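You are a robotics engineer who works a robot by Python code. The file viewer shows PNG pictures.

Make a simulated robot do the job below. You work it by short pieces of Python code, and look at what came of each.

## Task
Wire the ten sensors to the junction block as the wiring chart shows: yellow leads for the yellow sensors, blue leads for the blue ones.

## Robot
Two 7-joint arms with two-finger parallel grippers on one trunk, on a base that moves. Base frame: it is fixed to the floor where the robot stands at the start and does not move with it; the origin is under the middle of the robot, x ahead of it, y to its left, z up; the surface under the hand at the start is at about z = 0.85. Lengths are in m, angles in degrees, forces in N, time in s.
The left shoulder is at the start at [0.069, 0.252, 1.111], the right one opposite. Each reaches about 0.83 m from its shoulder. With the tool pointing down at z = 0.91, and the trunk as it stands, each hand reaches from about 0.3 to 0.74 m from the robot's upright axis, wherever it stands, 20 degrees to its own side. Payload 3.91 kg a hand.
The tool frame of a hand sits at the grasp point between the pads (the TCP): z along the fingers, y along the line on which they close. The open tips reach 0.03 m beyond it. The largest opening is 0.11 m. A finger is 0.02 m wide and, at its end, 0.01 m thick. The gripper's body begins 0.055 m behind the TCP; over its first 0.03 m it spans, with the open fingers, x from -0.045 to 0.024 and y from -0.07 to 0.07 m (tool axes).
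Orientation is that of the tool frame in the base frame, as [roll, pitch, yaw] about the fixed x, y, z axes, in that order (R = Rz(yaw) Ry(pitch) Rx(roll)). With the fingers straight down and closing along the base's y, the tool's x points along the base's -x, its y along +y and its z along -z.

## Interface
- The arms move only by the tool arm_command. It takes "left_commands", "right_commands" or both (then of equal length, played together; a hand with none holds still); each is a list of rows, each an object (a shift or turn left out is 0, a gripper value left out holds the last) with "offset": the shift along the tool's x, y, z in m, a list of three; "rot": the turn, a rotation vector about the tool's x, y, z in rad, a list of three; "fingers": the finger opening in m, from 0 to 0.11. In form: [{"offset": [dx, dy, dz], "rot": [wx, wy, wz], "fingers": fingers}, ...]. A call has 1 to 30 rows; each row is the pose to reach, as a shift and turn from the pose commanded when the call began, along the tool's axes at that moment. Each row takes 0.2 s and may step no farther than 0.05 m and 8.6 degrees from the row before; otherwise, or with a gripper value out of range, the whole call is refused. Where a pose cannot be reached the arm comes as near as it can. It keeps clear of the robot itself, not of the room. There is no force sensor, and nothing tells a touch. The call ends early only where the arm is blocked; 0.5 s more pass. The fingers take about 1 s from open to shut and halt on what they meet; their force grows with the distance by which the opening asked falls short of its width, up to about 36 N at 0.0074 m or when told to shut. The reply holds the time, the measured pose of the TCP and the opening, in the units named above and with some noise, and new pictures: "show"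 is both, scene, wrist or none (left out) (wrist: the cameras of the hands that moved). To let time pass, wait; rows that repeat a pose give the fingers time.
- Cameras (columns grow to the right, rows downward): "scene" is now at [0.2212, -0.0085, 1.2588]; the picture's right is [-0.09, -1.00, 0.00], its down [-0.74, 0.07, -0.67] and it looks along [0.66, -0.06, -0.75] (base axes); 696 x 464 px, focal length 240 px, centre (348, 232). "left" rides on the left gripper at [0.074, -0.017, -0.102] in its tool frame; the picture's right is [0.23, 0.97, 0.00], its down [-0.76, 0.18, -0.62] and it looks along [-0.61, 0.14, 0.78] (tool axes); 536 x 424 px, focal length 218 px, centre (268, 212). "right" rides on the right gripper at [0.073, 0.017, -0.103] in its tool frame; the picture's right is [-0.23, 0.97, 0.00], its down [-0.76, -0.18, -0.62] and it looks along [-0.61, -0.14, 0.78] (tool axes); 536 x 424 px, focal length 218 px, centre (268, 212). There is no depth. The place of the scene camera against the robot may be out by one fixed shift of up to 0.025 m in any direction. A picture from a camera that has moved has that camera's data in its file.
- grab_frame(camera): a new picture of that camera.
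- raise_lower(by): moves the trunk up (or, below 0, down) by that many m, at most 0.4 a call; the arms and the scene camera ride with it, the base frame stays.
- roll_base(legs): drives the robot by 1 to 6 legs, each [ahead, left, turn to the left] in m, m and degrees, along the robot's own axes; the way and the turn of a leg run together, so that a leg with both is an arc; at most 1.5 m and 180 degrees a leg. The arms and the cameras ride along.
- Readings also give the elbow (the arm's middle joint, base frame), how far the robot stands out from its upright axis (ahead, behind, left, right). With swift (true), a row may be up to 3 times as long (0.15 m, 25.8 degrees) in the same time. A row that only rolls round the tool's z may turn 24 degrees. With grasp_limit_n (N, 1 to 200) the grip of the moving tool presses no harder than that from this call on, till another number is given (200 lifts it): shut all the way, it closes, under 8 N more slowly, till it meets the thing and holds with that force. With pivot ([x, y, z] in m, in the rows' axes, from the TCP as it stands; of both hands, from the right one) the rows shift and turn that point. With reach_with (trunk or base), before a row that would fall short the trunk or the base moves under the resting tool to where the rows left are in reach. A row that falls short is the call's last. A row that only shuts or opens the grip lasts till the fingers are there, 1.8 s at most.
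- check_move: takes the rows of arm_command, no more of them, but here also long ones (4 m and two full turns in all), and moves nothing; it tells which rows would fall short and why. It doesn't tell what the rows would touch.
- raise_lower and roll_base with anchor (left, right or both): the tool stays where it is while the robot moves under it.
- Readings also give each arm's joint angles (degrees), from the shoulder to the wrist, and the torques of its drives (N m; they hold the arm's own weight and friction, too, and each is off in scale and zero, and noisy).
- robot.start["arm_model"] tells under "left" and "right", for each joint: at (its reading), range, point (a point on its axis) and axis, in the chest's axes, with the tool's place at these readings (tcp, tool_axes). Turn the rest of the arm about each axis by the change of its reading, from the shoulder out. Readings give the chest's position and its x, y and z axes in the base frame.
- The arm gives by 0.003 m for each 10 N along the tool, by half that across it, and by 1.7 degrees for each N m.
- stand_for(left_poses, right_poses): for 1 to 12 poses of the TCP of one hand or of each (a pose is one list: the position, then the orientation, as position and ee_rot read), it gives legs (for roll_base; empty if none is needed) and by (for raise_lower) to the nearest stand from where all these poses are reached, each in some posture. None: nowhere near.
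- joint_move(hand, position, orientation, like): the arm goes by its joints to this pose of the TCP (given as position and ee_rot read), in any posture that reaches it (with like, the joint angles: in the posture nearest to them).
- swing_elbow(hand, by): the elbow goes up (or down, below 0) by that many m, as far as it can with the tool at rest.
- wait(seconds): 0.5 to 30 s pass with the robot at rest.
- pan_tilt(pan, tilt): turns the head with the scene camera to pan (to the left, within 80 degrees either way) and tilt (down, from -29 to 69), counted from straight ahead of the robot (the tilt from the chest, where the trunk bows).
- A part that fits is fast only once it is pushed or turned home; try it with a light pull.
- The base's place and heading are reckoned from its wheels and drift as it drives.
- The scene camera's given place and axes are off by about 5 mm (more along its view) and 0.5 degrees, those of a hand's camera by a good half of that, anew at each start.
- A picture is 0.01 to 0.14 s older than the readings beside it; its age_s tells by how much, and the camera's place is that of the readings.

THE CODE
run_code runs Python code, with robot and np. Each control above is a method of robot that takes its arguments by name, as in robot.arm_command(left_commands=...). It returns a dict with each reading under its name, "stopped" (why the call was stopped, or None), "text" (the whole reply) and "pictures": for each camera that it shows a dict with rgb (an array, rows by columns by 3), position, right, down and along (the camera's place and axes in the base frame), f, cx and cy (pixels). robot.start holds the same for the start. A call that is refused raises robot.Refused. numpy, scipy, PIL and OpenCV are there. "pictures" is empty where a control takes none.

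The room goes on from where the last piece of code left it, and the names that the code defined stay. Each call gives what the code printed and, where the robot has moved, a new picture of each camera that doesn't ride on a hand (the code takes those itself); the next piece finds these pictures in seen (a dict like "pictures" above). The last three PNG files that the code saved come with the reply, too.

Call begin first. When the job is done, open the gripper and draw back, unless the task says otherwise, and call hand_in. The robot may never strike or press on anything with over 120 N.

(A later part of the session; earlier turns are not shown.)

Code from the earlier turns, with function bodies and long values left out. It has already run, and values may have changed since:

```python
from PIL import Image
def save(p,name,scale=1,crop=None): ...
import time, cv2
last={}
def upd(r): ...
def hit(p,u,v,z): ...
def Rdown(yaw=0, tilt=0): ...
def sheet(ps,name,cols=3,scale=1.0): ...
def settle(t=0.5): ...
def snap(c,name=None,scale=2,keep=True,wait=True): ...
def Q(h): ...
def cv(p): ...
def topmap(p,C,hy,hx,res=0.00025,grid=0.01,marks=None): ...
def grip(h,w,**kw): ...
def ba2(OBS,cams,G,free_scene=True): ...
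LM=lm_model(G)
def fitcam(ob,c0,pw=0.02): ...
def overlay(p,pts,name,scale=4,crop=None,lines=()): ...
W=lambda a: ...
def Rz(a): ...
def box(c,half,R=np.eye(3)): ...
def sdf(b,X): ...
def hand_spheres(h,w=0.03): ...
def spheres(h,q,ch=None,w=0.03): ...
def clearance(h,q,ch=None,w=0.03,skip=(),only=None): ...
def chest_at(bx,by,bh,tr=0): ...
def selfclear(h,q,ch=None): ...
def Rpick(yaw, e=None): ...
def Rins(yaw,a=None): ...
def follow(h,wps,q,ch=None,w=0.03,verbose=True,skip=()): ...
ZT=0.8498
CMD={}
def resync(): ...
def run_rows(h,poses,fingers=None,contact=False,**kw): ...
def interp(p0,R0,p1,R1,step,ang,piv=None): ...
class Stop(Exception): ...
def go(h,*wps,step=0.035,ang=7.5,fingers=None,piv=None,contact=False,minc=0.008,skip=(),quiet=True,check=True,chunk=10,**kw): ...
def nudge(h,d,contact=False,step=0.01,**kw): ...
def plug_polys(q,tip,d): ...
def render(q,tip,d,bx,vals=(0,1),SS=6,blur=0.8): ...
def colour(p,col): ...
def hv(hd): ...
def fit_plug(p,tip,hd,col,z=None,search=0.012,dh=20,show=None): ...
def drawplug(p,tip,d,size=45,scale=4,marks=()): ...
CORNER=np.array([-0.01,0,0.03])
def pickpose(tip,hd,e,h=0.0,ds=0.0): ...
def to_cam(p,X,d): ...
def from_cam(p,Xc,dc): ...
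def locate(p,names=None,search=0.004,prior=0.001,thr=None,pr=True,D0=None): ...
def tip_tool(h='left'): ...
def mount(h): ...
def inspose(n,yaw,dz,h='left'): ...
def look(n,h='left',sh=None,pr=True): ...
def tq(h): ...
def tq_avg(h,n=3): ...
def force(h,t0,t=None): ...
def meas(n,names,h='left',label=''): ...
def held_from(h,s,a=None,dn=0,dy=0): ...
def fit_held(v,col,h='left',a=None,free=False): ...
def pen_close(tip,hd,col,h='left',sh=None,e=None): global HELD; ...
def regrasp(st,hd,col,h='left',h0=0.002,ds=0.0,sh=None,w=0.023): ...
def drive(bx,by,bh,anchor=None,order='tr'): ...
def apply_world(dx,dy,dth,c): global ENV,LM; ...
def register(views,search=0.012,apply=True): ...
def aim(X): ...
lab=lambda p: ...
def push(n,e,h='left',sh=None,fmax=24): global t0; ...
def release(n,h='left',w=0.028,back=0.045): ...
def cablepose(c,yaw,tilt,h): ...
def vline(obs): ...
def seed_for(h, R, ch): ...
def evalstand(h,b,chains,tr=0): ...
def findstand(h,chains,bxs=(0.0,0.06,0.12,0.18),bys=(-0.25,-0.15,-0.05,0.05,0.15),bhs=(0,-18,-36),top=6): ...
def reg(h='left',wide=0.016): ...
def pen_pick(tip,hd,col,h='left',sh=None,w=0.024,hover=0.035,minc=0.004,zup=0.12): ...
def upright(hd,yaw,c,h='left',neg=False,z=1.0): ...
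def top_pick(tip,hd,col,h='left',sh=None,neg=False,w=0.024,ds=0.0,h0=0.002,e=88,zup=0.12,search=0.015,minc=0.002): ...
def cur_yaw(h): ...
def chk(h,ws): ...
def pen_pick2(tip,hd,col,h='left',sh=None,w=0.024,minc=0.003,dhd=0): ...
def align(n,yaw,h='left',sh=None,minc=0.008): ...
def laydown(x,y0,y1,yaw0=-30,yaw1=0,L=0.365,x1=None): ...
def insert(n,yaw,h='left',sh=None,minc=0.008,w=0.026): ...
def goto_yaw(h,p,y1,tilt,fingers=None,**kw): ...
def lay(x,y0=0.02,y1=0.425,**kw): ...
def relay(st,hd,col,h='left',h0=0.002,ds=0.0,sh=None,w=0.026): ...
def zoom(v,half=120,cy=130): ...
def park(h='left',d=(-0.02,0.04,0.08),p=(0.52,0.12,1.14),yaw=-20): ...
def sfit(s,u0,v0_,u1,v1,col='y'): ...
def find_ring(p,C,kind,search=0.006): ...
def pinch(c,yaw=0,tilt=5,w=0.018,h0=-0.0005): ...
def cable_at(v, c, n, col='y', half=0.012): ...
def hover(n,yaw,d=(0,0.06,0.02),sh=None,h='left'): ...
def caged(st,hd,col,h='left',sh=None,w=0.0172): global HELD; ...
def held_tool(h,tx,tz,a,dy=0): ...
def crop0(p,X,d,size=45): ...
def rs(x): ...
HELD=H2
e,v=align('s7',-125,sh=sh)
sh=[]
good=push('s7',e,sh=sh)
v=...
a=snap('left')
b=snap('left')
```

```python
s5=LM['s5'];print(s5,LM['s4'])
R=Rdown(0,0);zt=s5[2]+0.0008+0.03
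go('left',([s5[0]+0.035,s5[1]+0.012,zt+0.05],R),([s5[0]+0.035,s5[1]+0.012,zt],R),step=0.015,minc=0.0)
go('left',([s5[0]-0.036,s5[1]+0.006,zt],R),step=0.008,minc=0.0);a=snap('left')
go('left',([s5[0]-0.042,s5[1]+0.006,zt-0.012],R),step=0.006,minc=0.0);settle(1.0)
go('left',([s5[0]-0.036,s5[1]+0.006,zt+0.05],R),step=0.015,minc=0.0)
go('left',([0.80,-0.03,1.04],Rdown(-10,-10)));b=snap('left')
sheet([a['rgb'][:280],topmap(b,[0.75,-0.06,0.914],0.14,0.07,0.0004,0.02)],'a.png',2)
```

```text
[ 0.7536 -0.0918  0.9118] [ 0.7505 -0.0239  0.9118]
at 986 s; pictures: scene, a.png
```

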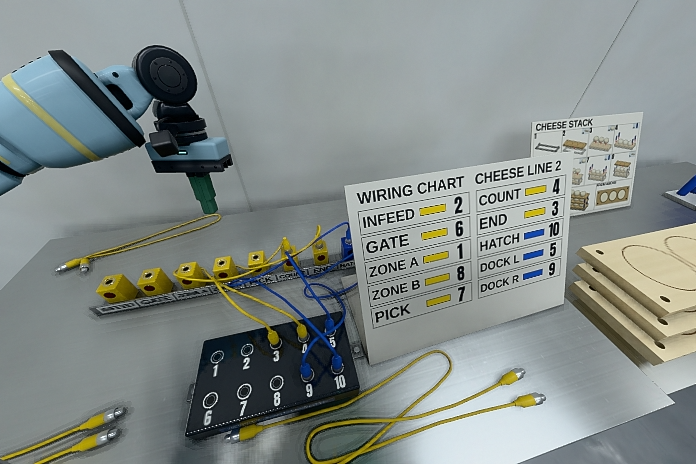

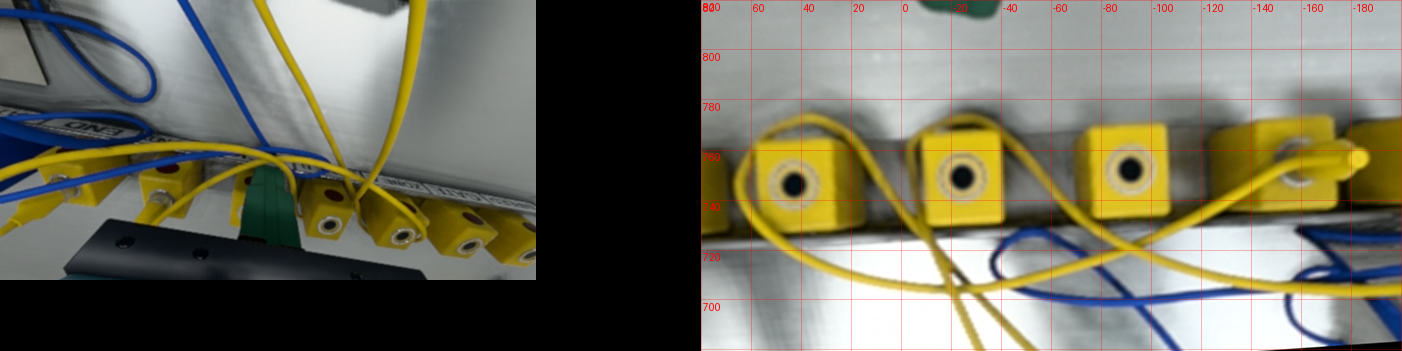

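```python
go('left',([0.76,0.05,1.08],Rdown(-20,0)),fingers=0.024)
drive(0.19,0.08,-8,None,'rt');upd(robot.pan_tilt(pan=5,tilt=42));vs=reg(None,0.02)
go('left',([0.85,0.32,1.0],Rdown(-30,0)),([0.88,0.32,0.96],Rdown(-10,0)),quiet=False)
v=snap('left');Image.fromarray(topmap(v,[0.875,0.31,0.857],0.09,0.06,0.00025,0.02)).save('a.png')
```

```text
base [0.1871, 0.0726, -8.6] stopped: None []
register [-0.59 -4.53 -0.38  0.01  0.1   0.16] [('sp1', 0.1), ('sp2', 0.0), ('sp6', 0.0), ('sp7', 0.0), ('sp8', 0.0), ('ss1', 0.0), ('ss2', 0.0), ('ss3', 0.0), ('ss4', 0.0), ('ss5', 0.0)]
left [0.8806 0.3176 0.9605] q [112.  35. -79.  55.  82. -96.  18.] clear (0.0881, 'wall', 'hand')
at 995 s; pictures: scene, a.png
```

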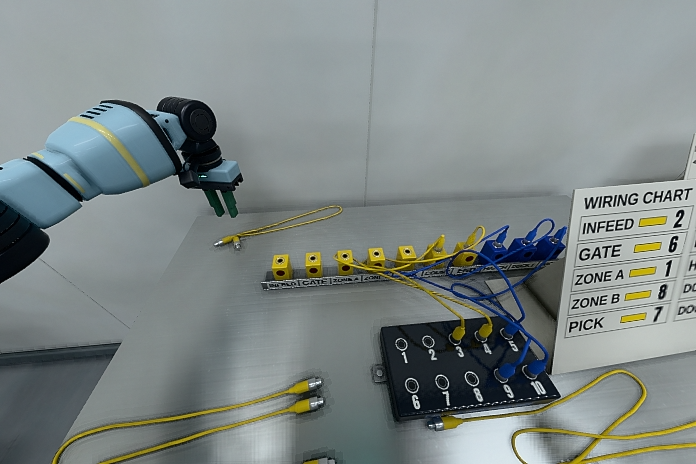

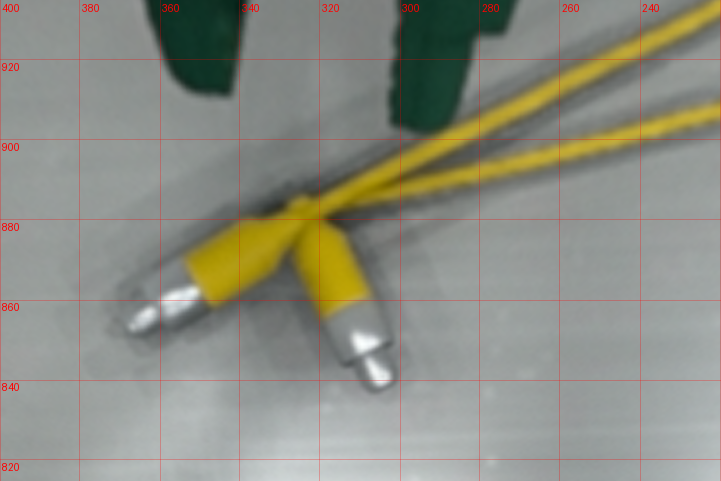

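```python
sh=[];r_=top_pick([0.853,0.368],120,'y',sh=sh,neg=True,ds=-0.002,w=0.023)
go('left',pickpose([0.74,0.40],150,88,0.08),pickpose([0.58,0.38],190,88,0.08),pickpose([0.50,0.30],230,88,0.08),step=0.025,quiet=False)
a=snap('scene')
go('left',pickpose([0.56,0.18],265,88,0.05),pickpose([0.62,0.08],265,88,0.02),step=0.02,skip=['table'],quiet=False)
sheet([cv2.resize(x,(300,300)) for x in sh]+[a['rgb'][164:464,:400]],'a.png',4)
```

```text
left [0.8667 0.343  0.9204] q [109.  39. -82.  60.  83. -92. -31.] clear (0.0591, 'table', 'hand')
(array([0.8571, 0.3681, 0.857 ]), np.float64(116.31408292268306), 0.47, 0.247)
Traceback (most recent call last):
  File "code115", line 2, in <module>
    sh=[];r_=top_pick([0.853,0.368],120,'y',sh=sh,neg=True,ds=-0.002,w=0.023)
             ~~~~~~~~^^^^^^^^^^^^^^^^^^^^^^^^^^^^^^^^^^^^^^^^^^^^^^^^^^^^^^^^
  File "code64", line 8, in top_pick
    if r[2]<0.5: raise Stop('plug not found')
                 ^^^^^^^^^^^^^^^^^^^^^^^^^^^^
Stop: plug not found
at 999 s; pictures: scene
```

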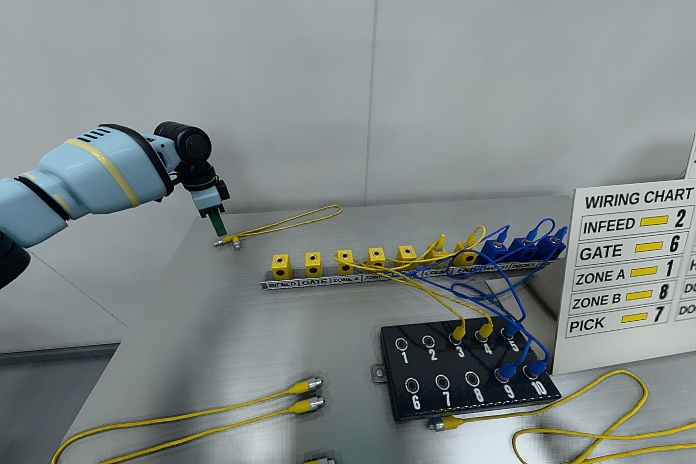

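```python
def top_close(tip,hd,ds=0,h0=0.002,h='left',sh=None):
    go(h,pickpose(tip,hd,88,0.02,ds),pickpose(tip,hd,88,h0,ds),step=0.008,skip=['table'],minc=0.002)
    grip(h,0.0);v=snap(h)
    if sh is not None: sh.append(drawplug(v,np.array([tip[0],tip[1],ZT+0.0072]),hv(hd)))
    if not 0.012<last[h+'_grip_width']<0.0148: raise Stop('odd width')
    nudge(h,[0,0,0.03])
top_close([0.855,0.368],119,-0.002,sh=sh)
go('left',pickpose([0.74,0.40],150,88,0.08),pickpose([0.60,0.38],190,88,0.08),pickpose([0.55,0.30],230,88,0.08),step=0.025,quiet=False)
a=snap('scene')
go('left',pickpose([0.58,0.18],260,88,0.05),pickpose([0.62,0.08],260,88,0.02),step=0.02,skip=['table'],quiet=False)
sheet([cv2.resize(x,(300,300)) for x in sh]+[a['rgb'][164:464,:400]],'a.png',4)
```

```text
left width 0.0137
left [0.5696 0.3242 0.9608] q [104.  74. -76. 137.  92. -93. 121.] clear (0.0975, 'table', 'hand')
left [0.6256 0.112  0.9016] q [104.  32. -85. 115.  80. -91. 170.] clear (0.0387, 'table', 'hand')
at 1012 s; pictures: scene, a.png
```

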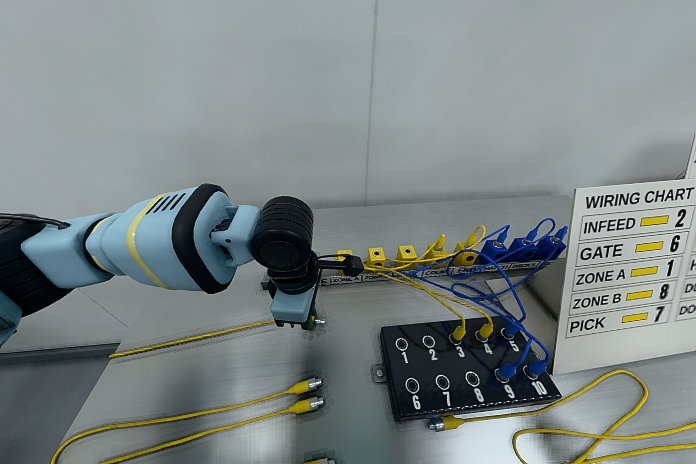

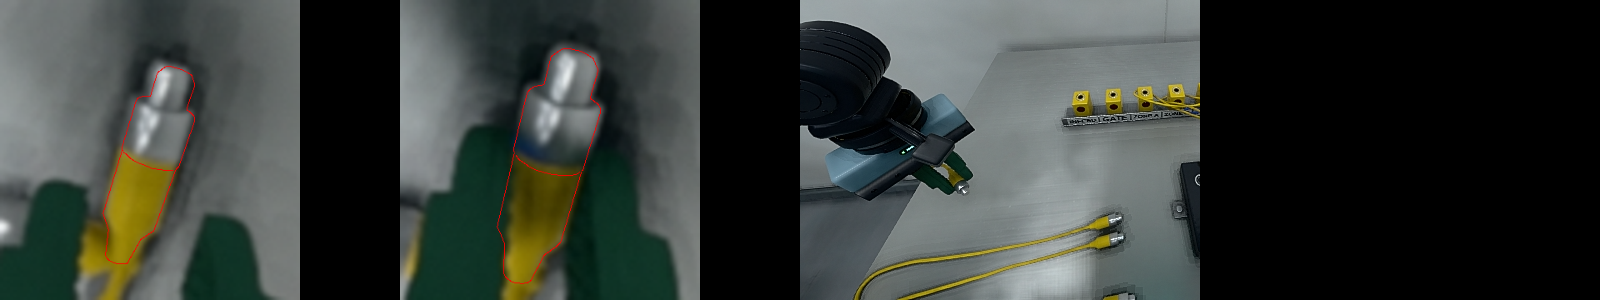

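```python
go('left',([0.64,0.10,1.0],Rdown(70,0)),([0.66,0.08,1.15],Rdown(40,15)),step=0.025)
upd(robot.pan_tilt(pan=40,tilt=42));s=snap('scene')
```

```text
at 1020 s; pictures: scene
```

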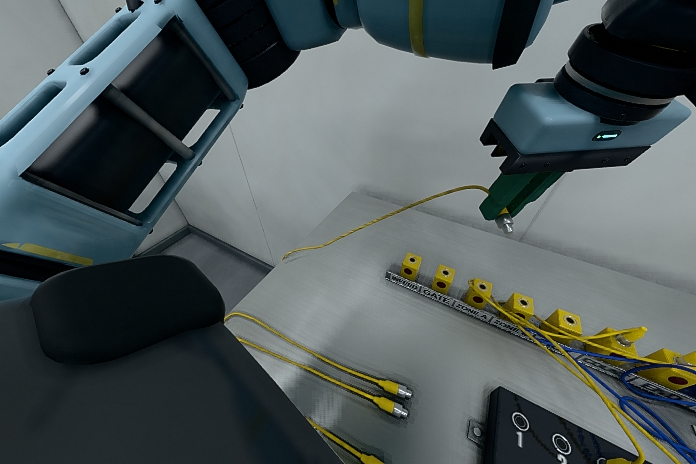

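```python
go('left',([0.68,0.12,1.2],Rdown(75,-10)),([0.70,0.14,1.32],Rdown(90,-50)),([0.70,0.10,1.48],Rdown(90,-85)),step=0.02,quiet=False)
upd(robot.pan_tilt(pan=25,tilt=30));s=snap('scene');print(last['left_grip_width'])
```

```text
left [0.6994 0.1017 1.4805] q [141.  36. -61.  75. 141. -58. 154.] clear (0.2242, 'table', 'upper')
0.0137
at 1031 s; pictures: scene
```

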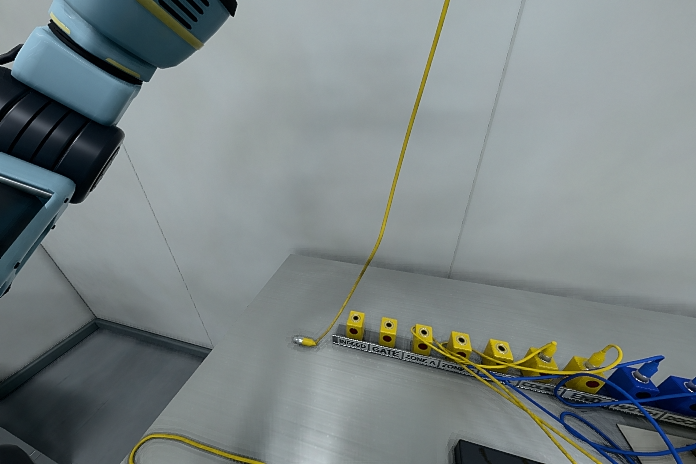

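```python
go('left',([0.80,0.2,1.42],Rdown(90,-80)),step=0.025)
drive(0.2,-0.07,-19,'left');upd(robot.pan_tilt(pan=20,tilt=40));vs=reg(None,0.02)
ws=[([0.88,0.25,1.28],Rdown(85,-55)),([0.91,0.2,1.1],Rdown(85,-30)),([0.89,0.08,0.97],Rdown(88,-5)),pickpose([0.87,-0.08],-92,88,0.02)]
_=follow('left',ws,Q('left'))
go('left',*ws,step=0.02,skip=['table'],quiet=False);s=snap('scene')
```

```text
base [0.2008, -0.0666, -18.8] stopped: None []
register [ 0.44  1.58  0.3  -0.01 -0.04 -0.05] [('sp1', 0.0), ('sp2', 0.0), ('sp6', 0.1), ('sp7', 0.0), ('sp8', 0.1), ('ss1', 0.0), ('ss2', 0.0), ('ss3', 0.0), ('ss4', 0.0), ('ss5', 0.1)]
[0.88 0.25 1.28] False (0.0801, 'wall', 'hand') 1 0.271 [ 153.   48. -124.   21.  163. -114.   97.]
[0.91 0.2  1.1 ] False (0.0447, 'wall', 'hand') 1 0.264 [ 150.   50. -137.   49.  148.  -88.   93.]
[0.89 0.08 0.97] True (0.0509, 'wall', 'hand') 1 0.234 [ 147.   36. -146.   72.  132.  -64.  121.]
[ 0.871 -0.049  0.9  ] True (0.0381, 'table', 'hand') 1 0.18 [ 136.   18. -144.   67.  133.  -58.  133.]
Traceback (most recent call last):
  File "code119", line 6, in <module>
    go('left',*ws,step=0.02,skip=['table'],quiet=False);s=snap('scene')
    ~~^^^^^^^^^^^^^^^^^^^^^^^^^^^^^^^^^^^^^^^^^^^^^^^^^
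  File "code31", line 45, in go
    if 'every row' not in t: raise Stop(t)
                             ^^^^^^^^^^^^^
Stop: left hand would fall short: row 7, 8, 9, 10 (row 7: joint 5, 6 at its end (1 is at the shoulder); short by 0.007 m and 1.0 degrees; the last pose is in reach with the trunk moved by 0.05 m; with reach_with the robot looks for a place from which the rows are in reach)
at 1039 s; pictures: scene
```

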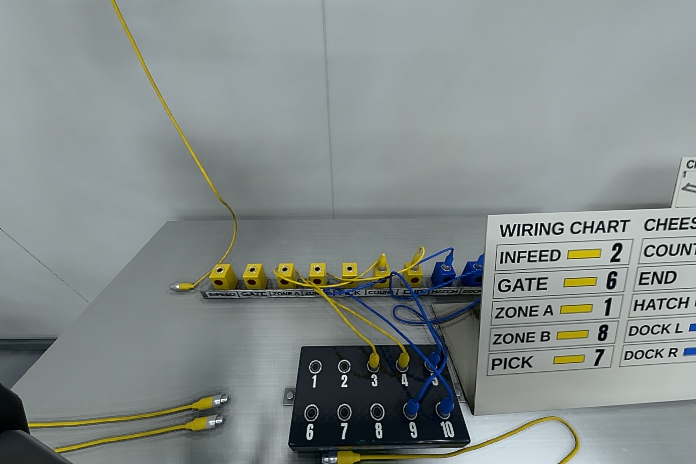

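```python
print(CMD['left'][0],Q('left'))
ws=[([0.86,0.22,1.28],Rdown(112,-70)),([0.90,0.2,1.1],Rdown(108,-40)),([0.89,0.08,0.97],Rdown(95,-10)),pickpose([0.87,-0.07],-92,88,0.02)]
print(chk('left',ws))
go('left',*ws,step=0.02,skip=['table'],quiet=False);s=snap('scene')
```

```text
[0.7999 0.2018 1.42  ] [139.9  60.1 -56.1  51.6 142.6 -97.7 138.2]
every row is in reach
left [ 0.8719 -0.0399  0.8996] q [110.  32. -90.  68.  88. -84. 142.] clear (0.0387, 'table', 'hand')
at 1049 s; pictures: scene
```

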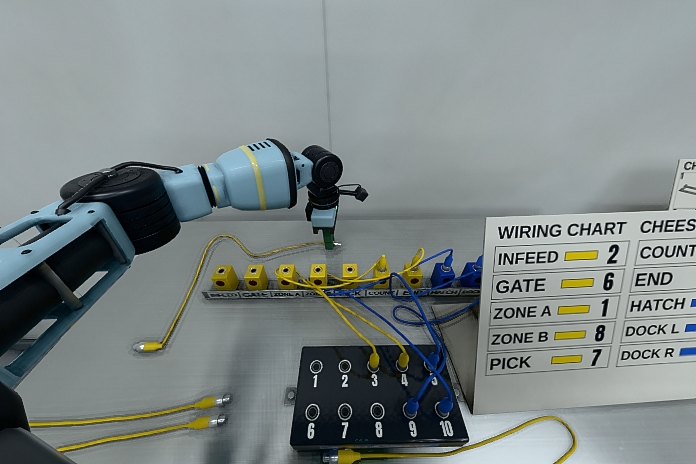

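```python
sh=[];r_=relay([0.87,-0.07],-92,'y',ds=-0.002,sh=sh)
go('left',pickpose(r_[0],r_[1],60,0.032),piv=CORNER,skip=['table'])
v0=pen_pick2(r_[0],r_[1],'y',sh=sh)
upright(r_[1],-40,[0.80,-0.04,1.04],z=1.02)
v=snap('left');sh.append(drawplug(v,*from_cam(v,*HELD)));sheet([cv2.resize(x,(300,300)) for x in sh],'a.png',5)
```

```text
left width 0.0267
(array([ 0.8738, -0.0735,  0.857 ]), np.float64(-72.3843897762701), 0.79, 0.155)
left [ 0.8584 -0.0284  0.9063] q [ 82.  56. -67.  91. 110. -32. 135.] clear (0.0184, 'sensors', 'hand')
(array([ 0.8708, -0.0747,  0.857 ]), np.float64(-75.26827745760092), 0.81, 0.072)
(array([ 0.8725, -0.0748,  0.857 ]), np.float64(-73.62402362743362), 0.73, 0.088)
left width 0.0132
held s 27.6 0.139 z 0.8732
left [ 0.8003 -0.0412  1.0401] q [122.  52. -88. 111.  78. -71.  39.] clear (0.1167, 'sensors', 'hand')
at 1068 s; pictures: scene, a.png
```

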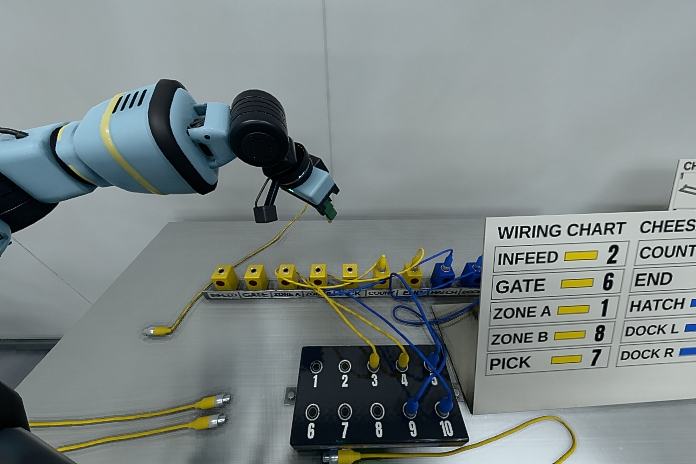

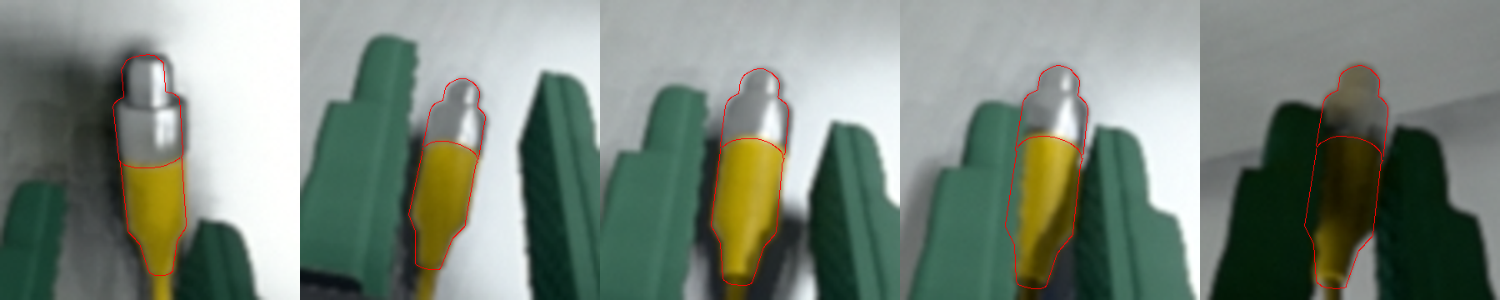

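```python
sh=[];hover('s5',-55,d=(0.02,0.02,0.02),sh=sh);insert('s5',-55,sh=sh)
park(d=(-0.01,0.02,0.09),p=(0.66,0.18,1.12),yaw=-40)
sheet(sh,'a.png',4)
```

```text
left [ 0.7436 -0.0808  1.0113] q [119.  50. -89. 118.  77. -66.  34.] clear (0.0859, 'sensors', 'hand')
left [ 0.7437 -0.081   0.9844] q [116.  50. -90. 118.  74. -64.  35.] clear (0.0599, 'sensors', 'hand')
 look 2 [ 1.   0.4 24.5] mean [ 1.   0.4 24.5]
 look 2 [-0.2  0.4 15.8] mean [-0.1  0.3 15.9]
 rings ['s4 0.99 0.0', 's5 0.98 0.1'] D [ 1.2 -0.4  1. ]
 look 2 [-0.3  0.4 11.9] mean [-0.1  0.2 11.9]
['0:0.2/-1N', '-2:-1.1/3N', '-4:-1.8/4N', '-6:-2.5/7N', '-8:-3.5/9N', '-10:-4.1/11N', '-12:-7.1/10N', '-13:-8.4/10N', '-14:-9.1/12N', '-16:-9.1/14N', '-18:-9.3/16N', '-19:-9.3/19N']
 end tip [ 0.6 -0.5 -9.3] F [-1.2  3.4 18.8] rings 1
 pull tip [ 0.2 -0.4 -8.9] F [ 0.9 -1.6 -4.2]
 SEATED
left width 0.0263
at 1088 s; pictures: scene, a.png
```

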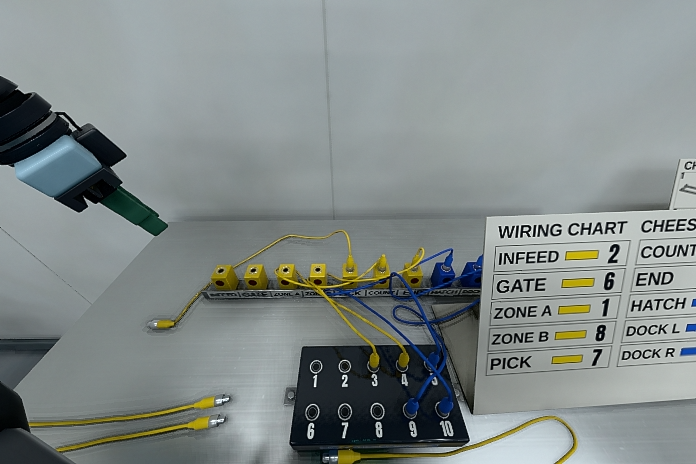

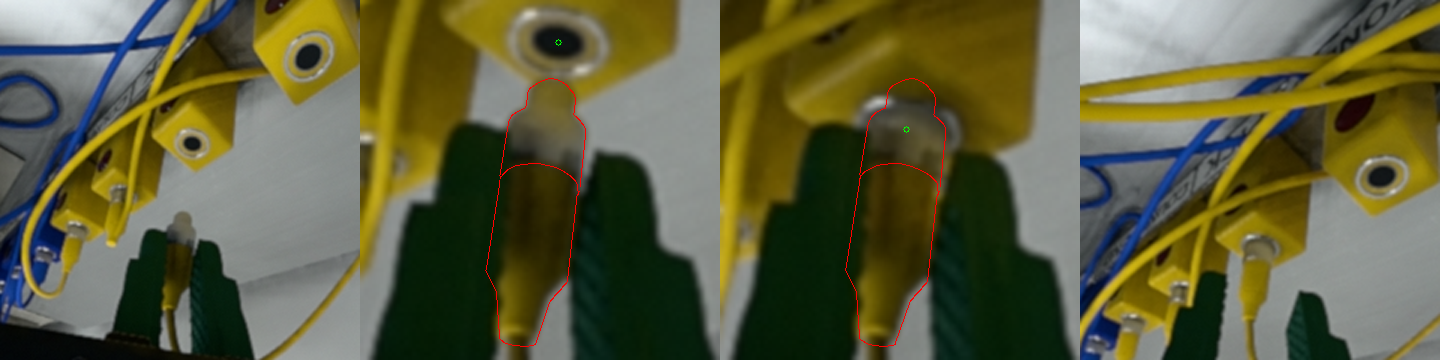

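```python
s=snap('scene');rA=sfit(s,148,324,177,324)
drive(0.14,-0.02,-5,None,'rt');upd(robot.pan_tilt(pan=8,tilt=42));vs=reg(None,0.016)
sh=[];r_=top_pick(rA[0],rA[1],'y',sh=sh,neg=True)
st=[0.585,0.215]
go('left',pickpose([0.59,0.28],-170,88,0.025),pickpose(st,-128,88,0.02),step=0.02,skip=['table'],quiet=False)
v0=caged(st,-128,'y',sh=sh)
sheet([cv2.resize(x,(300,300)) for x in sh],'a.png',5)
```

```text
[0.649  0.3002 0.857 ] 92 (array([0.6473, 0.2975, 0.857 ]), np.float64(94.25430468728771), 0.41, 0.069)
base [0.1415, -0.0221, -5.0] stopped: None []
register [-0.62 -2.47 -0.35  0.01  0.06 -0.05] [('sp1', 0.1), ('sp2', 0.0), ('sp6', 0.0), ('sp7', 0.0), ('sp8', 0.0), ('ss1', 0.0), ('ss2', 0.0), ('ss3', 0.0), ('ss4', 0.0)]
left [0.6497 0.2676 0.9203] q [111.  61. -89. 107.  85. -89. -34.] clear (0.0574, 'table', 'hand')
(array([0.6501, 0.2974, 0.857 ]), np.float64(94.47022669345763), 0.7, 0.084)
(array([0.6488, 0.2961, 0.857 ]), np.float64(94.44532136819231), 0.71, 0.099)
left width 0.0132
left [0.6038 0.2399 0.9005] q [106.  63. -88. 117.  85. -85. 111.] clear (0.0384, 'table', 'hand')
left width 0.0174
left [0.6152 0.2522 0.8746] q [ 91.  57. -83.  74. 138. -94.  68.] clear (0.0127, 'table', 'hand')
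(array([0.586 , 0.2153, 0.857 ]), np.float64(-129.18497979444862), 0.73, 0.113)
along mm -0.8
left width 0.0133
held s 29.7 0.101 z 0.874
at 1114 s; pictures: scene, a.png
```

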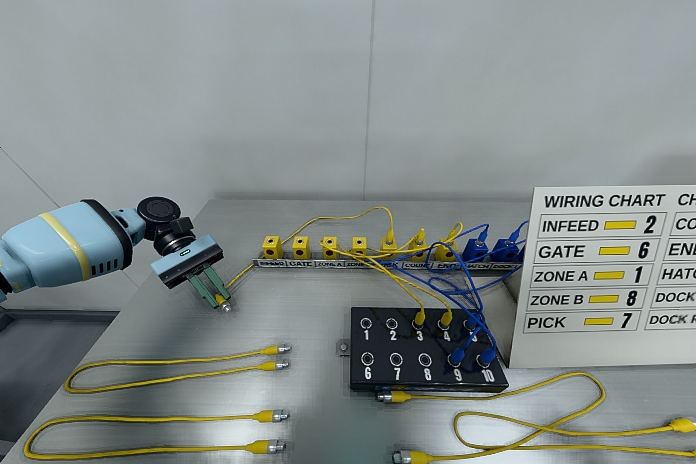

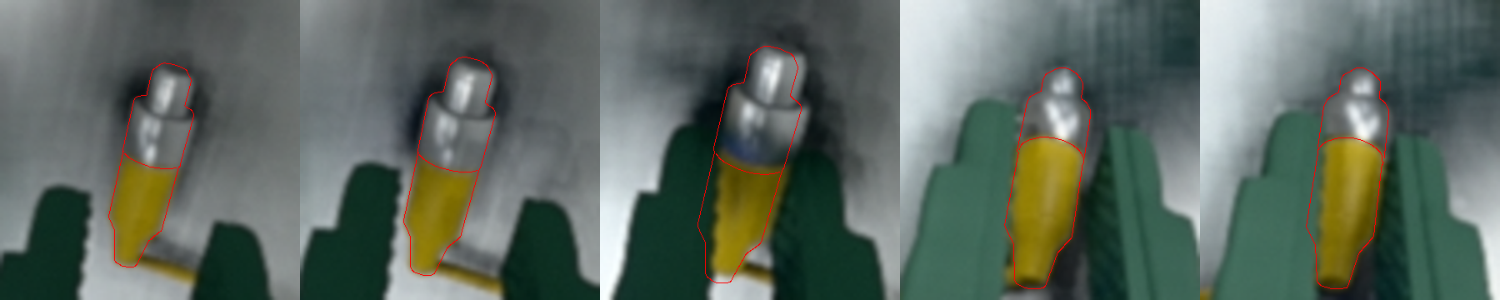

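```python
p,R=CMD['left'];go('left',(p+[0.04,-0.01,0.08],Rdown(52,-45)),([0.70,0.2,1.1],Rdown(25,-10)),([0.68,0.18,1.22],Rdown(0,30)),step=0.025)
drive(0.02,-0.05,-8,'left');upd(robot.pan_tilt(pan=10,tilt=40));vs=reg(None,0.016)
go('left',([0.54,0.1,1.2],Rdown(-20,35)),([0.46,-0.02,1.08],Rdown(-35,30)),step=0.025,quiet=False);a=snap('scene')
sh=[];hover('p7',-35,d=(-0.03,0.03,0.02),sh=sh);sheet([a['rgb'][60:420,170:530]]+sh,'a.png',2)
```

```text
base [0.0224, -0.0502, -8.1] stopped: None []
register [ 0.59  0.18  0.05 -0.01 -0.   -0.21] [('sp1', 0.1), ('sp2', 0.0), ('sp6', 0.0), ('sp7', 0.1), ('sp8', 0.1)]
left [ 0.4602 -0.0208  1.0805] q [129.  39. -83. 130.  81. -82.  66.] clear (0.1824, 'block', 'hand')
left [ 0.4969 -0.0869  0.9854] q [121.  28. -92. 120.  65. -76.  68.] clear (0.0873, 'block', 'hand')
at 1132 s; pictures: scene, a.png
```

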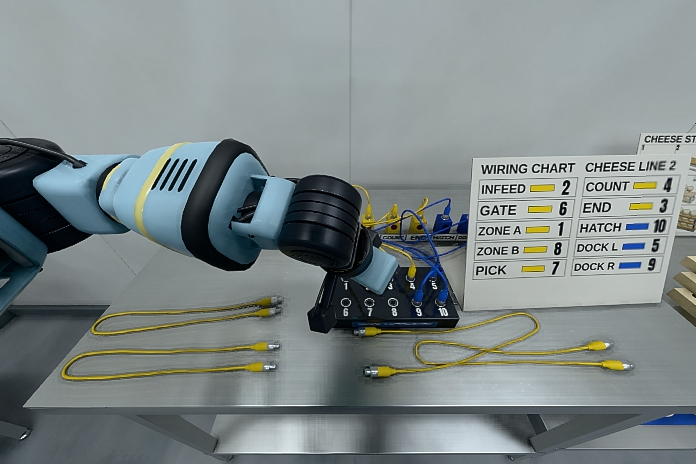

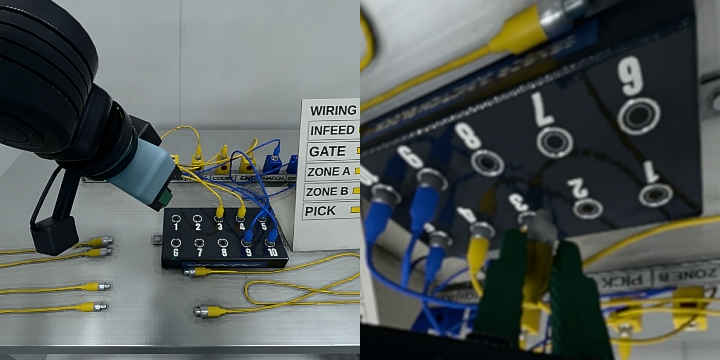

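```python
sh=[];insert('p7',-35,sh=sh);park(d=(-0.04,0.03,0.07),p=(0.45,0.25,1.14))
sheet(sh,'a.png',3);s=snap('scene');save(s,'b.png',4.5,(210,180,480,350))
```

```text
left [ 0.4973 -0.0859  0.96  ] q [119.  28. -95. 120.  62. -74.  70.] clear (0.0621, 'block', 'hand')
 look 4 [ 0.7 -0.3 23.4] mean [ 0.7 -0.3 23.4]
 look 4 [-0.2 -0.4 15.8] mean [-0.2 -0.4 15.8]
 rings ['p1 0.77 0.1', 'p6 0.93 0.2', 'p7 0.85 0.0', 'p8 0.79 0.1'] D [ 0.4 -0.5  0.1]
 look 4 [-0.2  0.6 12.8] mean [-0.2  0.6 12.8]
['0:-0.2/-0N', '-2:-1.0/1N', '-4:-2.4/2N', '-6:-3.6/5N', '-8:-4.9/6N', '-10:-5.5/7N', '-12:-6.2/10N', '-13:-6.3/12N', '-14:-10.0/9N', '-16:-10.4/11N', '-18:-10.4/14N', '-19:-10.4/16N', '-21:-10.5/19N']
 end tip [  0.5  -0.5 -10.5] F [-2.2  4.9 19.4] rings 2
 pull tip [  0.3  -0.4 -10.5] F [ 0.9  0.5 -8.9]
 SEATED
left width 0.0261
at 1152 s; pictures: scene, a.png, b.png
```

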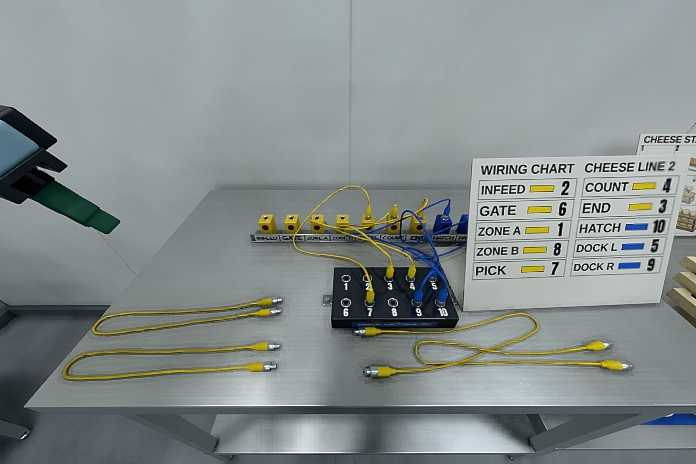

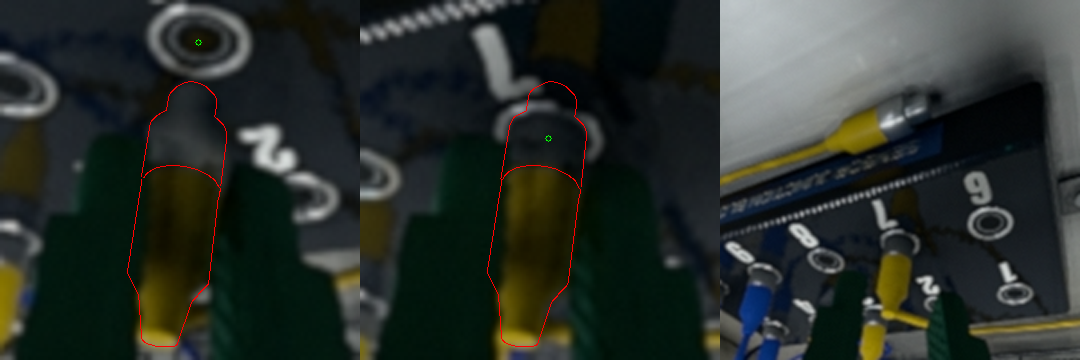

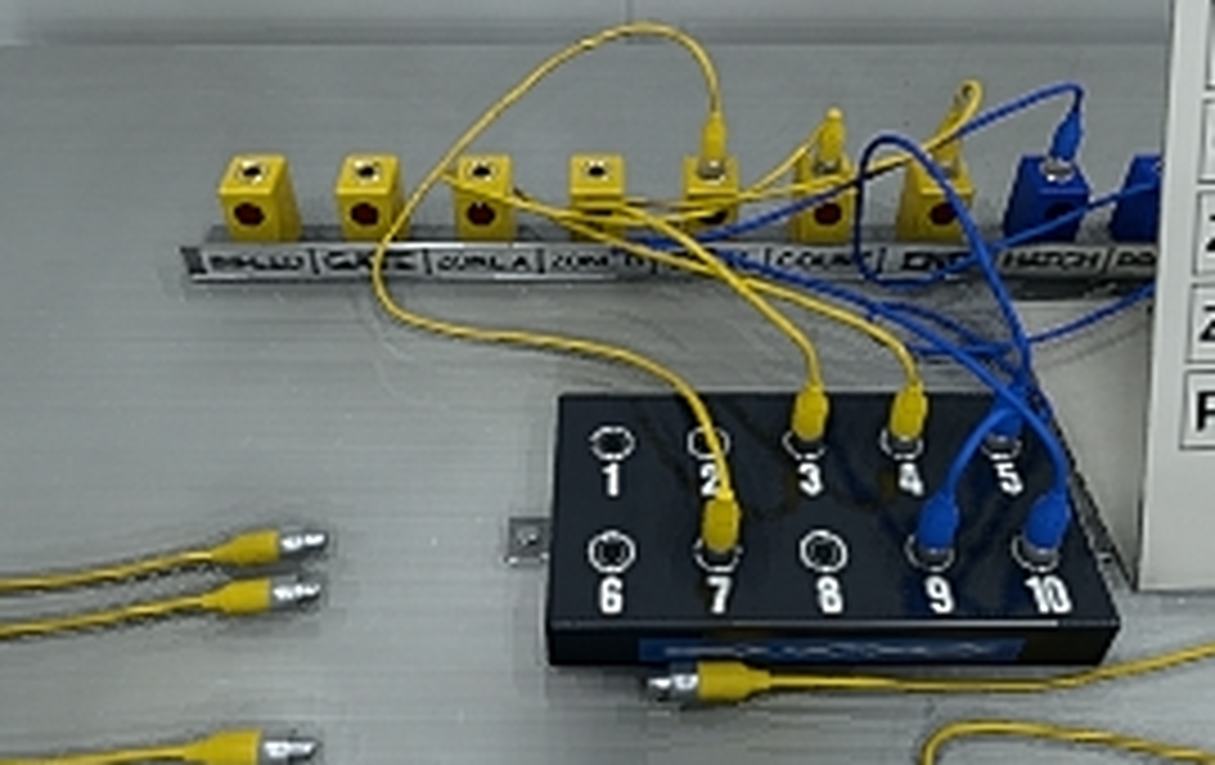

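```python
rA=sfit(s,284,300,258,303);sh=[]
goto_yaw('left',pickpose(rA[0],rA[1],80,0.13)[0],rA[1]+180,-10,fingers=0.02)
go('left',pickpose(rA[0],rA[1],55,0.08))
v0=pen_pick2(rA[0],rA[1],'y',sh=sh,w=0.02)
upright(rA[1],-70,[0.56,0.03,1.02]);hover('p2',-70,d=(0,0.04,0.03),sh=sh)
sheet(sh,'a.png',4)
```

```text
[0.5312 0.0832 0.857 ] -80 (array([0.5328, 0.0877, 0.857 ]), np.float64(-75.06409550230079), 0.49, 0.222)
left [0.5217 0.1355 0.9053] q [ 82.  76. -76. 114. 128. -30. 115.] clear (0.0431, 'table', 'hand')
(array([0.531 , 0.0871, 0.857 ]), np.float64(-78.72949766068916), 0.79, 0.093)
(array([0.5328, 0.0881, 0.857 ]), np.float64(-75.99640056619087), 0.61, 0.155)
left width 0.0135
held s 29.1 0.201 z 0.874
left [0.5604 0.0311 1.0192] q [116.  50. -82. 110.  94. -67.  -2.] clear (0.129, 'block', 'hand')
left [ 0.5649 -0.0768  0.9881] q [115.  33. -86. 102.  86. -64.   8.] clear (0.0869, 'block', 'hand')
at 1175 s; pictures: scene, a.png
```

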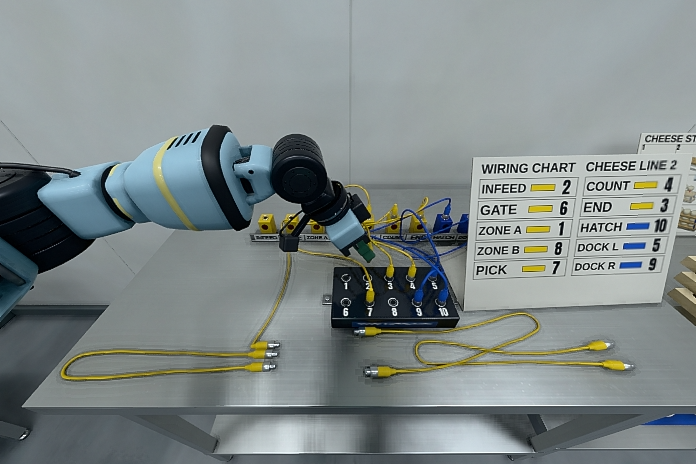

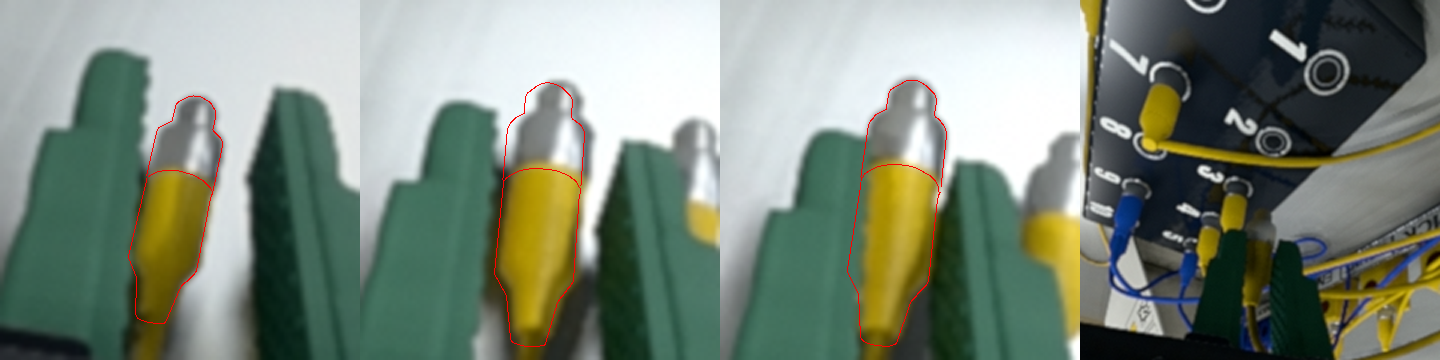

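```python
sh=[];e,v=align('p2',-70,sh=sh);sh.append(zoom(v));sheet(sh,'a.png',2,1.3)
```

```text
left [ 0.5653 -0.0772  0.96  ] q [112.  33. -86. 102.  83. -62.   8.] clear (0.0607, 'block', 'hand')
 look 4 [ 0.3  0.4 23.6] mean [ 0.3  0.4 23.6]
 look 3 [-0.4  0.3 16.5] mean [-0.4  0.3 16.5]
 rings ['p1 0.85 0.0', 'p6 0.90 0.0'] D [ 1.3 -0.  -0.4]
 look 2 [ 0.2 -0.2 12.2] mean [ 0.1 -0.1 12.1]
at 1179 s; pictures: scene, a.png
```

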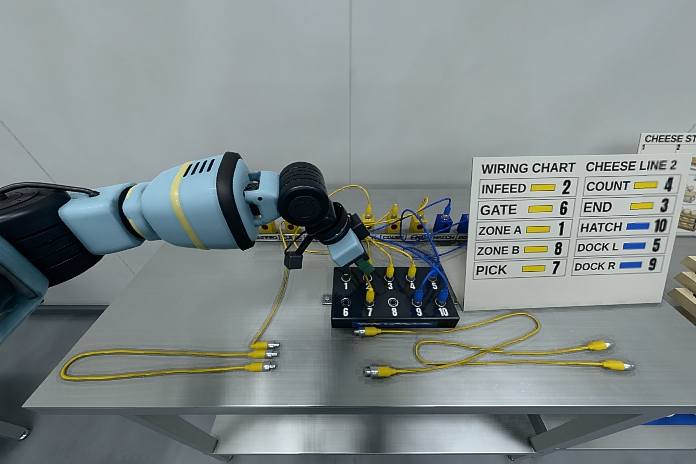

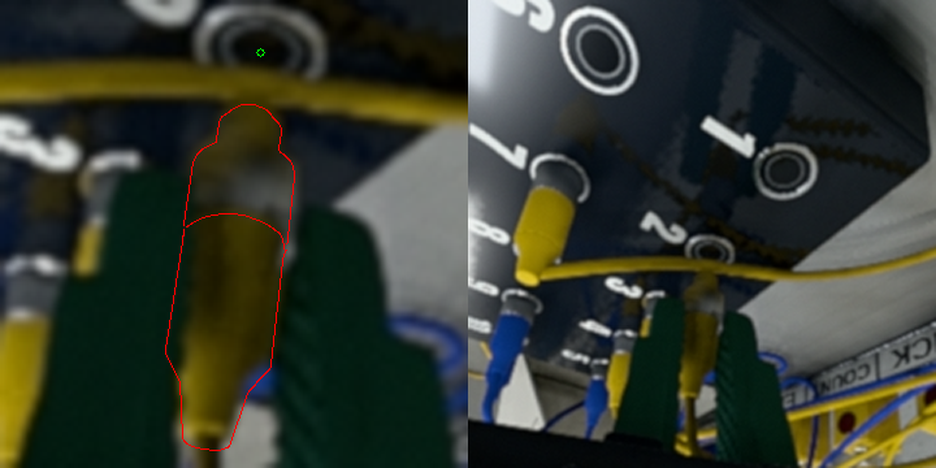

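```python
sh=[];good=push('p2',e,sh=sh)
if good:
    release('p2',w=0.026);sh.append(zoom(snap('left')));park(d=(-0.01,0.03,0.08),p=(0.45,0.28,1.14))
    s=snap('scene');save(s,'b.png',4,(200,180,480,390))
sheet(sh,'a.png',3)
```

```text
['0:0.5/1N', '-2:-1.5/3N', '-4:-2.0/3N', '-6:-3.0/6N', '-8:-3.8/8N', '-10:-4.3/8N', '-12:-4.7/11N', '-13:-5.1/13N', '-14:-9.0/9N', '-16:-10.5/11N', '-18:-9.2/13N', '-19:-9.4/16N', '-21:-9.3/20N']
 end tip [ 0.5 -0.6 -9.3] F [-2.2  4.  20.1] rings 2
 pull tip [ 0.5 -0.5 -9.5] F [ 0.6 -1.5 -7. ]
 SEATED
left width 0.0263
at 1196 s; pictures: scene, b.png, a.png
```

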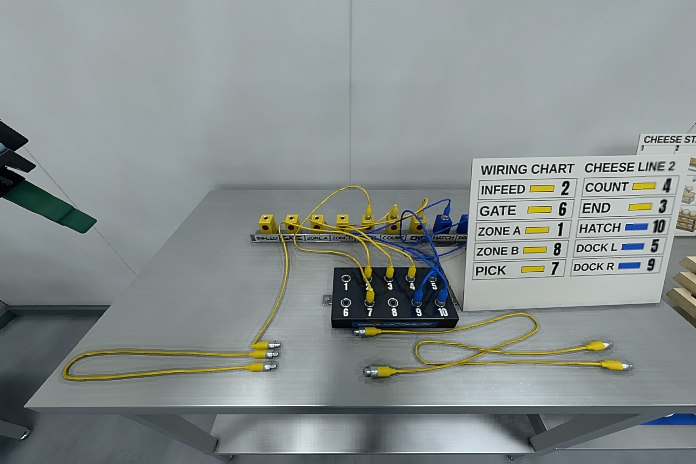

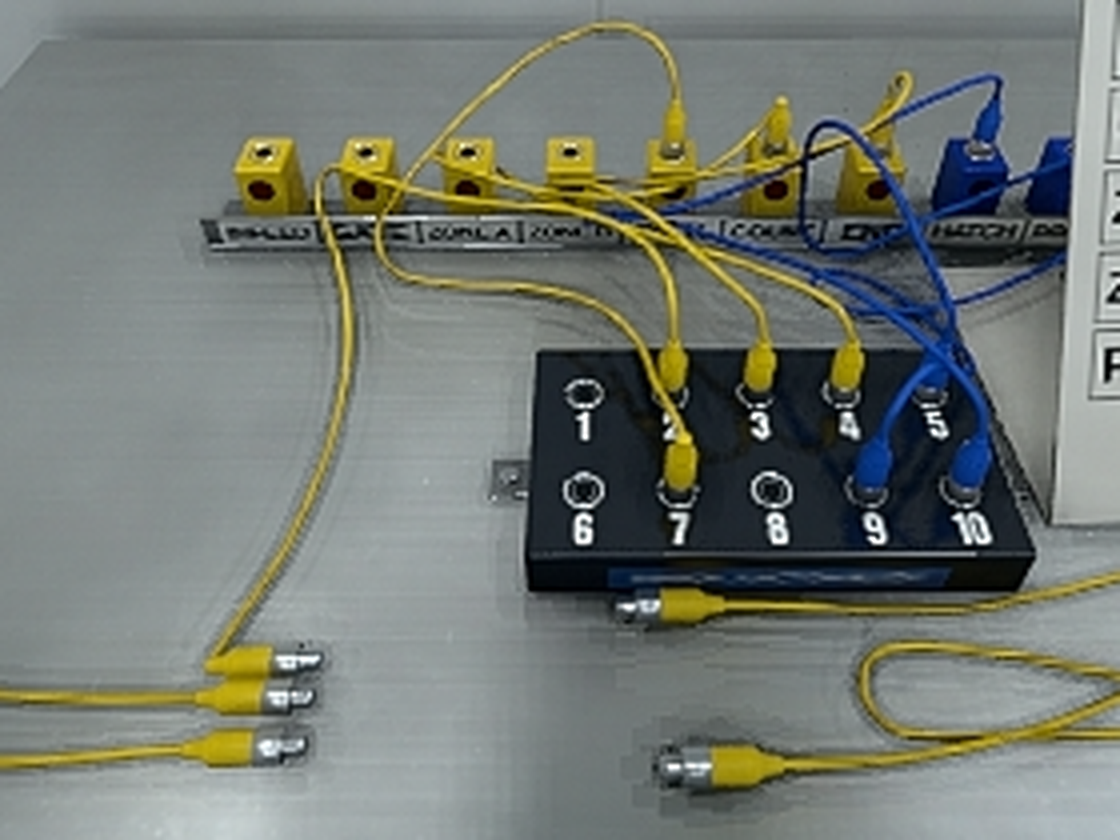

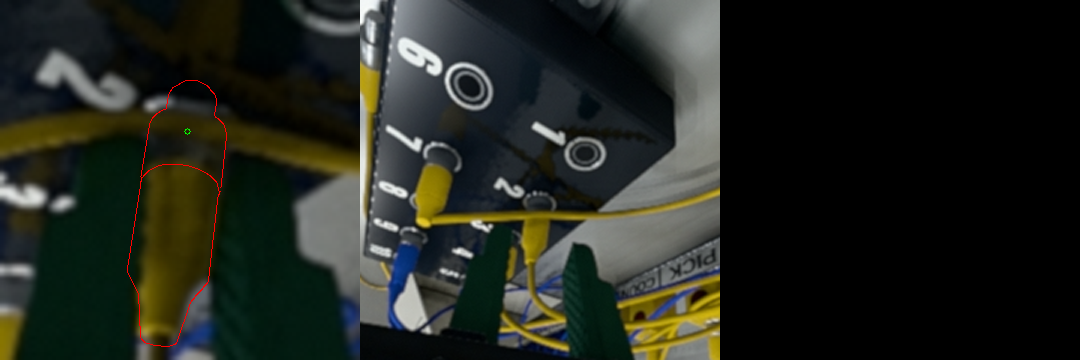

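```python
a=hit(cv(s),200+255/4,180+600/4,.853);b=hit(cv(s),200+225/4,180+645/4,.855);print(a,b)
td=np.degrees(np.arctan2(a[1]-b[1],a[0]-b[0]));c=(a+b)/2;print(td)
goto_yaw('left',cablepose(c,td,0,0.12)[0],td,0,fingers=0.018)
go('left',cablepose(c,td,0,0.04),quiet=False)
v=snap('left');c,w=cable_at(v,c,hv(td+90),half=0.012);print(c,w)
pinch(c,td,0,w=0.018)
p,R=CMD['left'];go('left',(p+[0.06,0.09,-0.005],R),(p+[0.06,0.09,-0.017],R),step=0.015,skip=['table'])
grip('left',0.016);nudge('left',[0,0,0.07],step=0.02)
v=snap('left');Image.fromarray(topmap(v,[0.51,0.16,0.857],0.11,0.08,0.0004,0.02)).save('b.png')
```

```text
[0.4659 0.1071 0.853 ] [0.4429 0.1134 0.855 ]
-15.42626596499105
left [0.454  0.1105 0.9198] q [113.  54. -92. 126.  86. -87.  65.] clear (0.0578, 'table', 'hand')
[0.4546 0.1111 0.8518] 0.9379417
left width 0.0031
left width 0.0159
at 1207 s; pictures: scene, b.png
```

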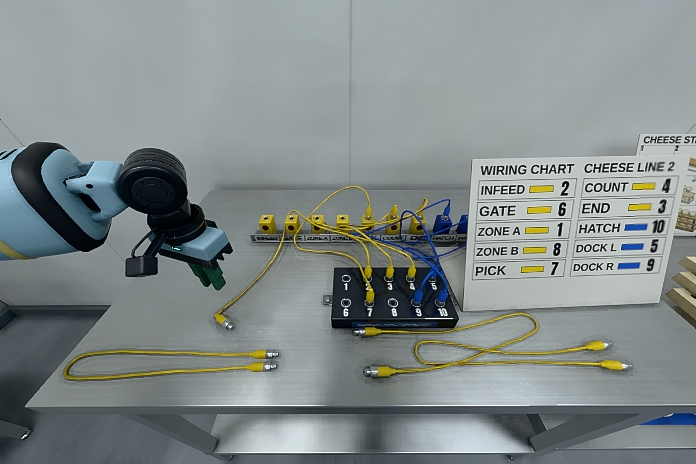

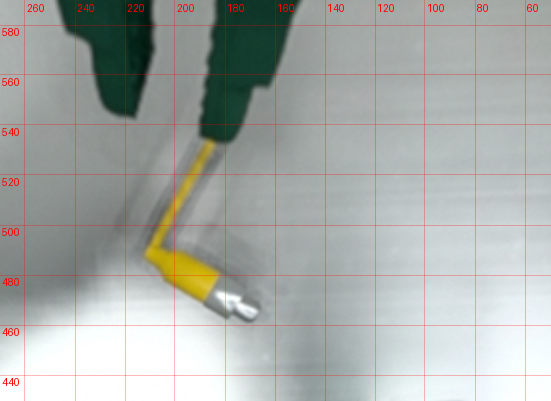

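```python
sh=[];r_=fit_plug(v,[0.464,0.166],-120,'y');print(r_)
goto_yaw('left',pickpose(r_[0],r_[1],80,0.09)[0],r_[1]+180,-10,fingers=0.024)
go('left',pickpose(r_[0],r_[1],55,0.05),skip=['table'])
v0=pen_pick2(r_[0],r_[1],'y',sh=sh)
upright(r_[1],-20,[0.58,0.26,1.03],z=1.0)
drive(0.10,0.03,-5,'left');upd(robot.pan_tilt(pan=8,tilt=40));vs=reg(None,0.016)
hover('s1',-20,d=(-0.03,0.05,0.02),sh=sh)
sheet(sh,'a.png',4)
```

```text
(array([0.4637, 0.1675, 0.857 ]), np.float64(-121.7787551440453), 0.72, 0.096)
left [0.4899 0.2084 0.9049] q [ 98.  68. -88.  87. 144. -85.  74.] clear (0.0433, 'table', 'hand')
(array([0.4651, 0.1685, 0.857 ]), np.float64(-119.61170710526366), 0.66, 0.139)
(array([0.4649, 0.1682, 0.857 ]), np.float64(-122.23179390603293), 0.67, 0.116)
left width 0.0133
held s 29.7 0.137 z 0.873
left [0.5792 0.2613 1.0311] q [116.  78. -80. 116.  80. -72.  28.] clear (0.1673, 'table', 'hand')
base [0.0987, 0.0283, -4.9] stopped: None []
register [-0.52 -0.83 -0.    0.01  0.02  0.04] [('sp1', 0.0), ('sp6', 0.0), ('sp8', 0.0), ('ss1', 0.0), ('ss2', 0.0), ('ss3', 0.0), ('ss4', 0.0)]
left [0.7253 0.1788 1.0125] q [114.  44. -82.  99.  70. -75.  42.] clear (0.0878, 'sensors', 'hand')
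at 1231 s; pictures: scene, a.png
```

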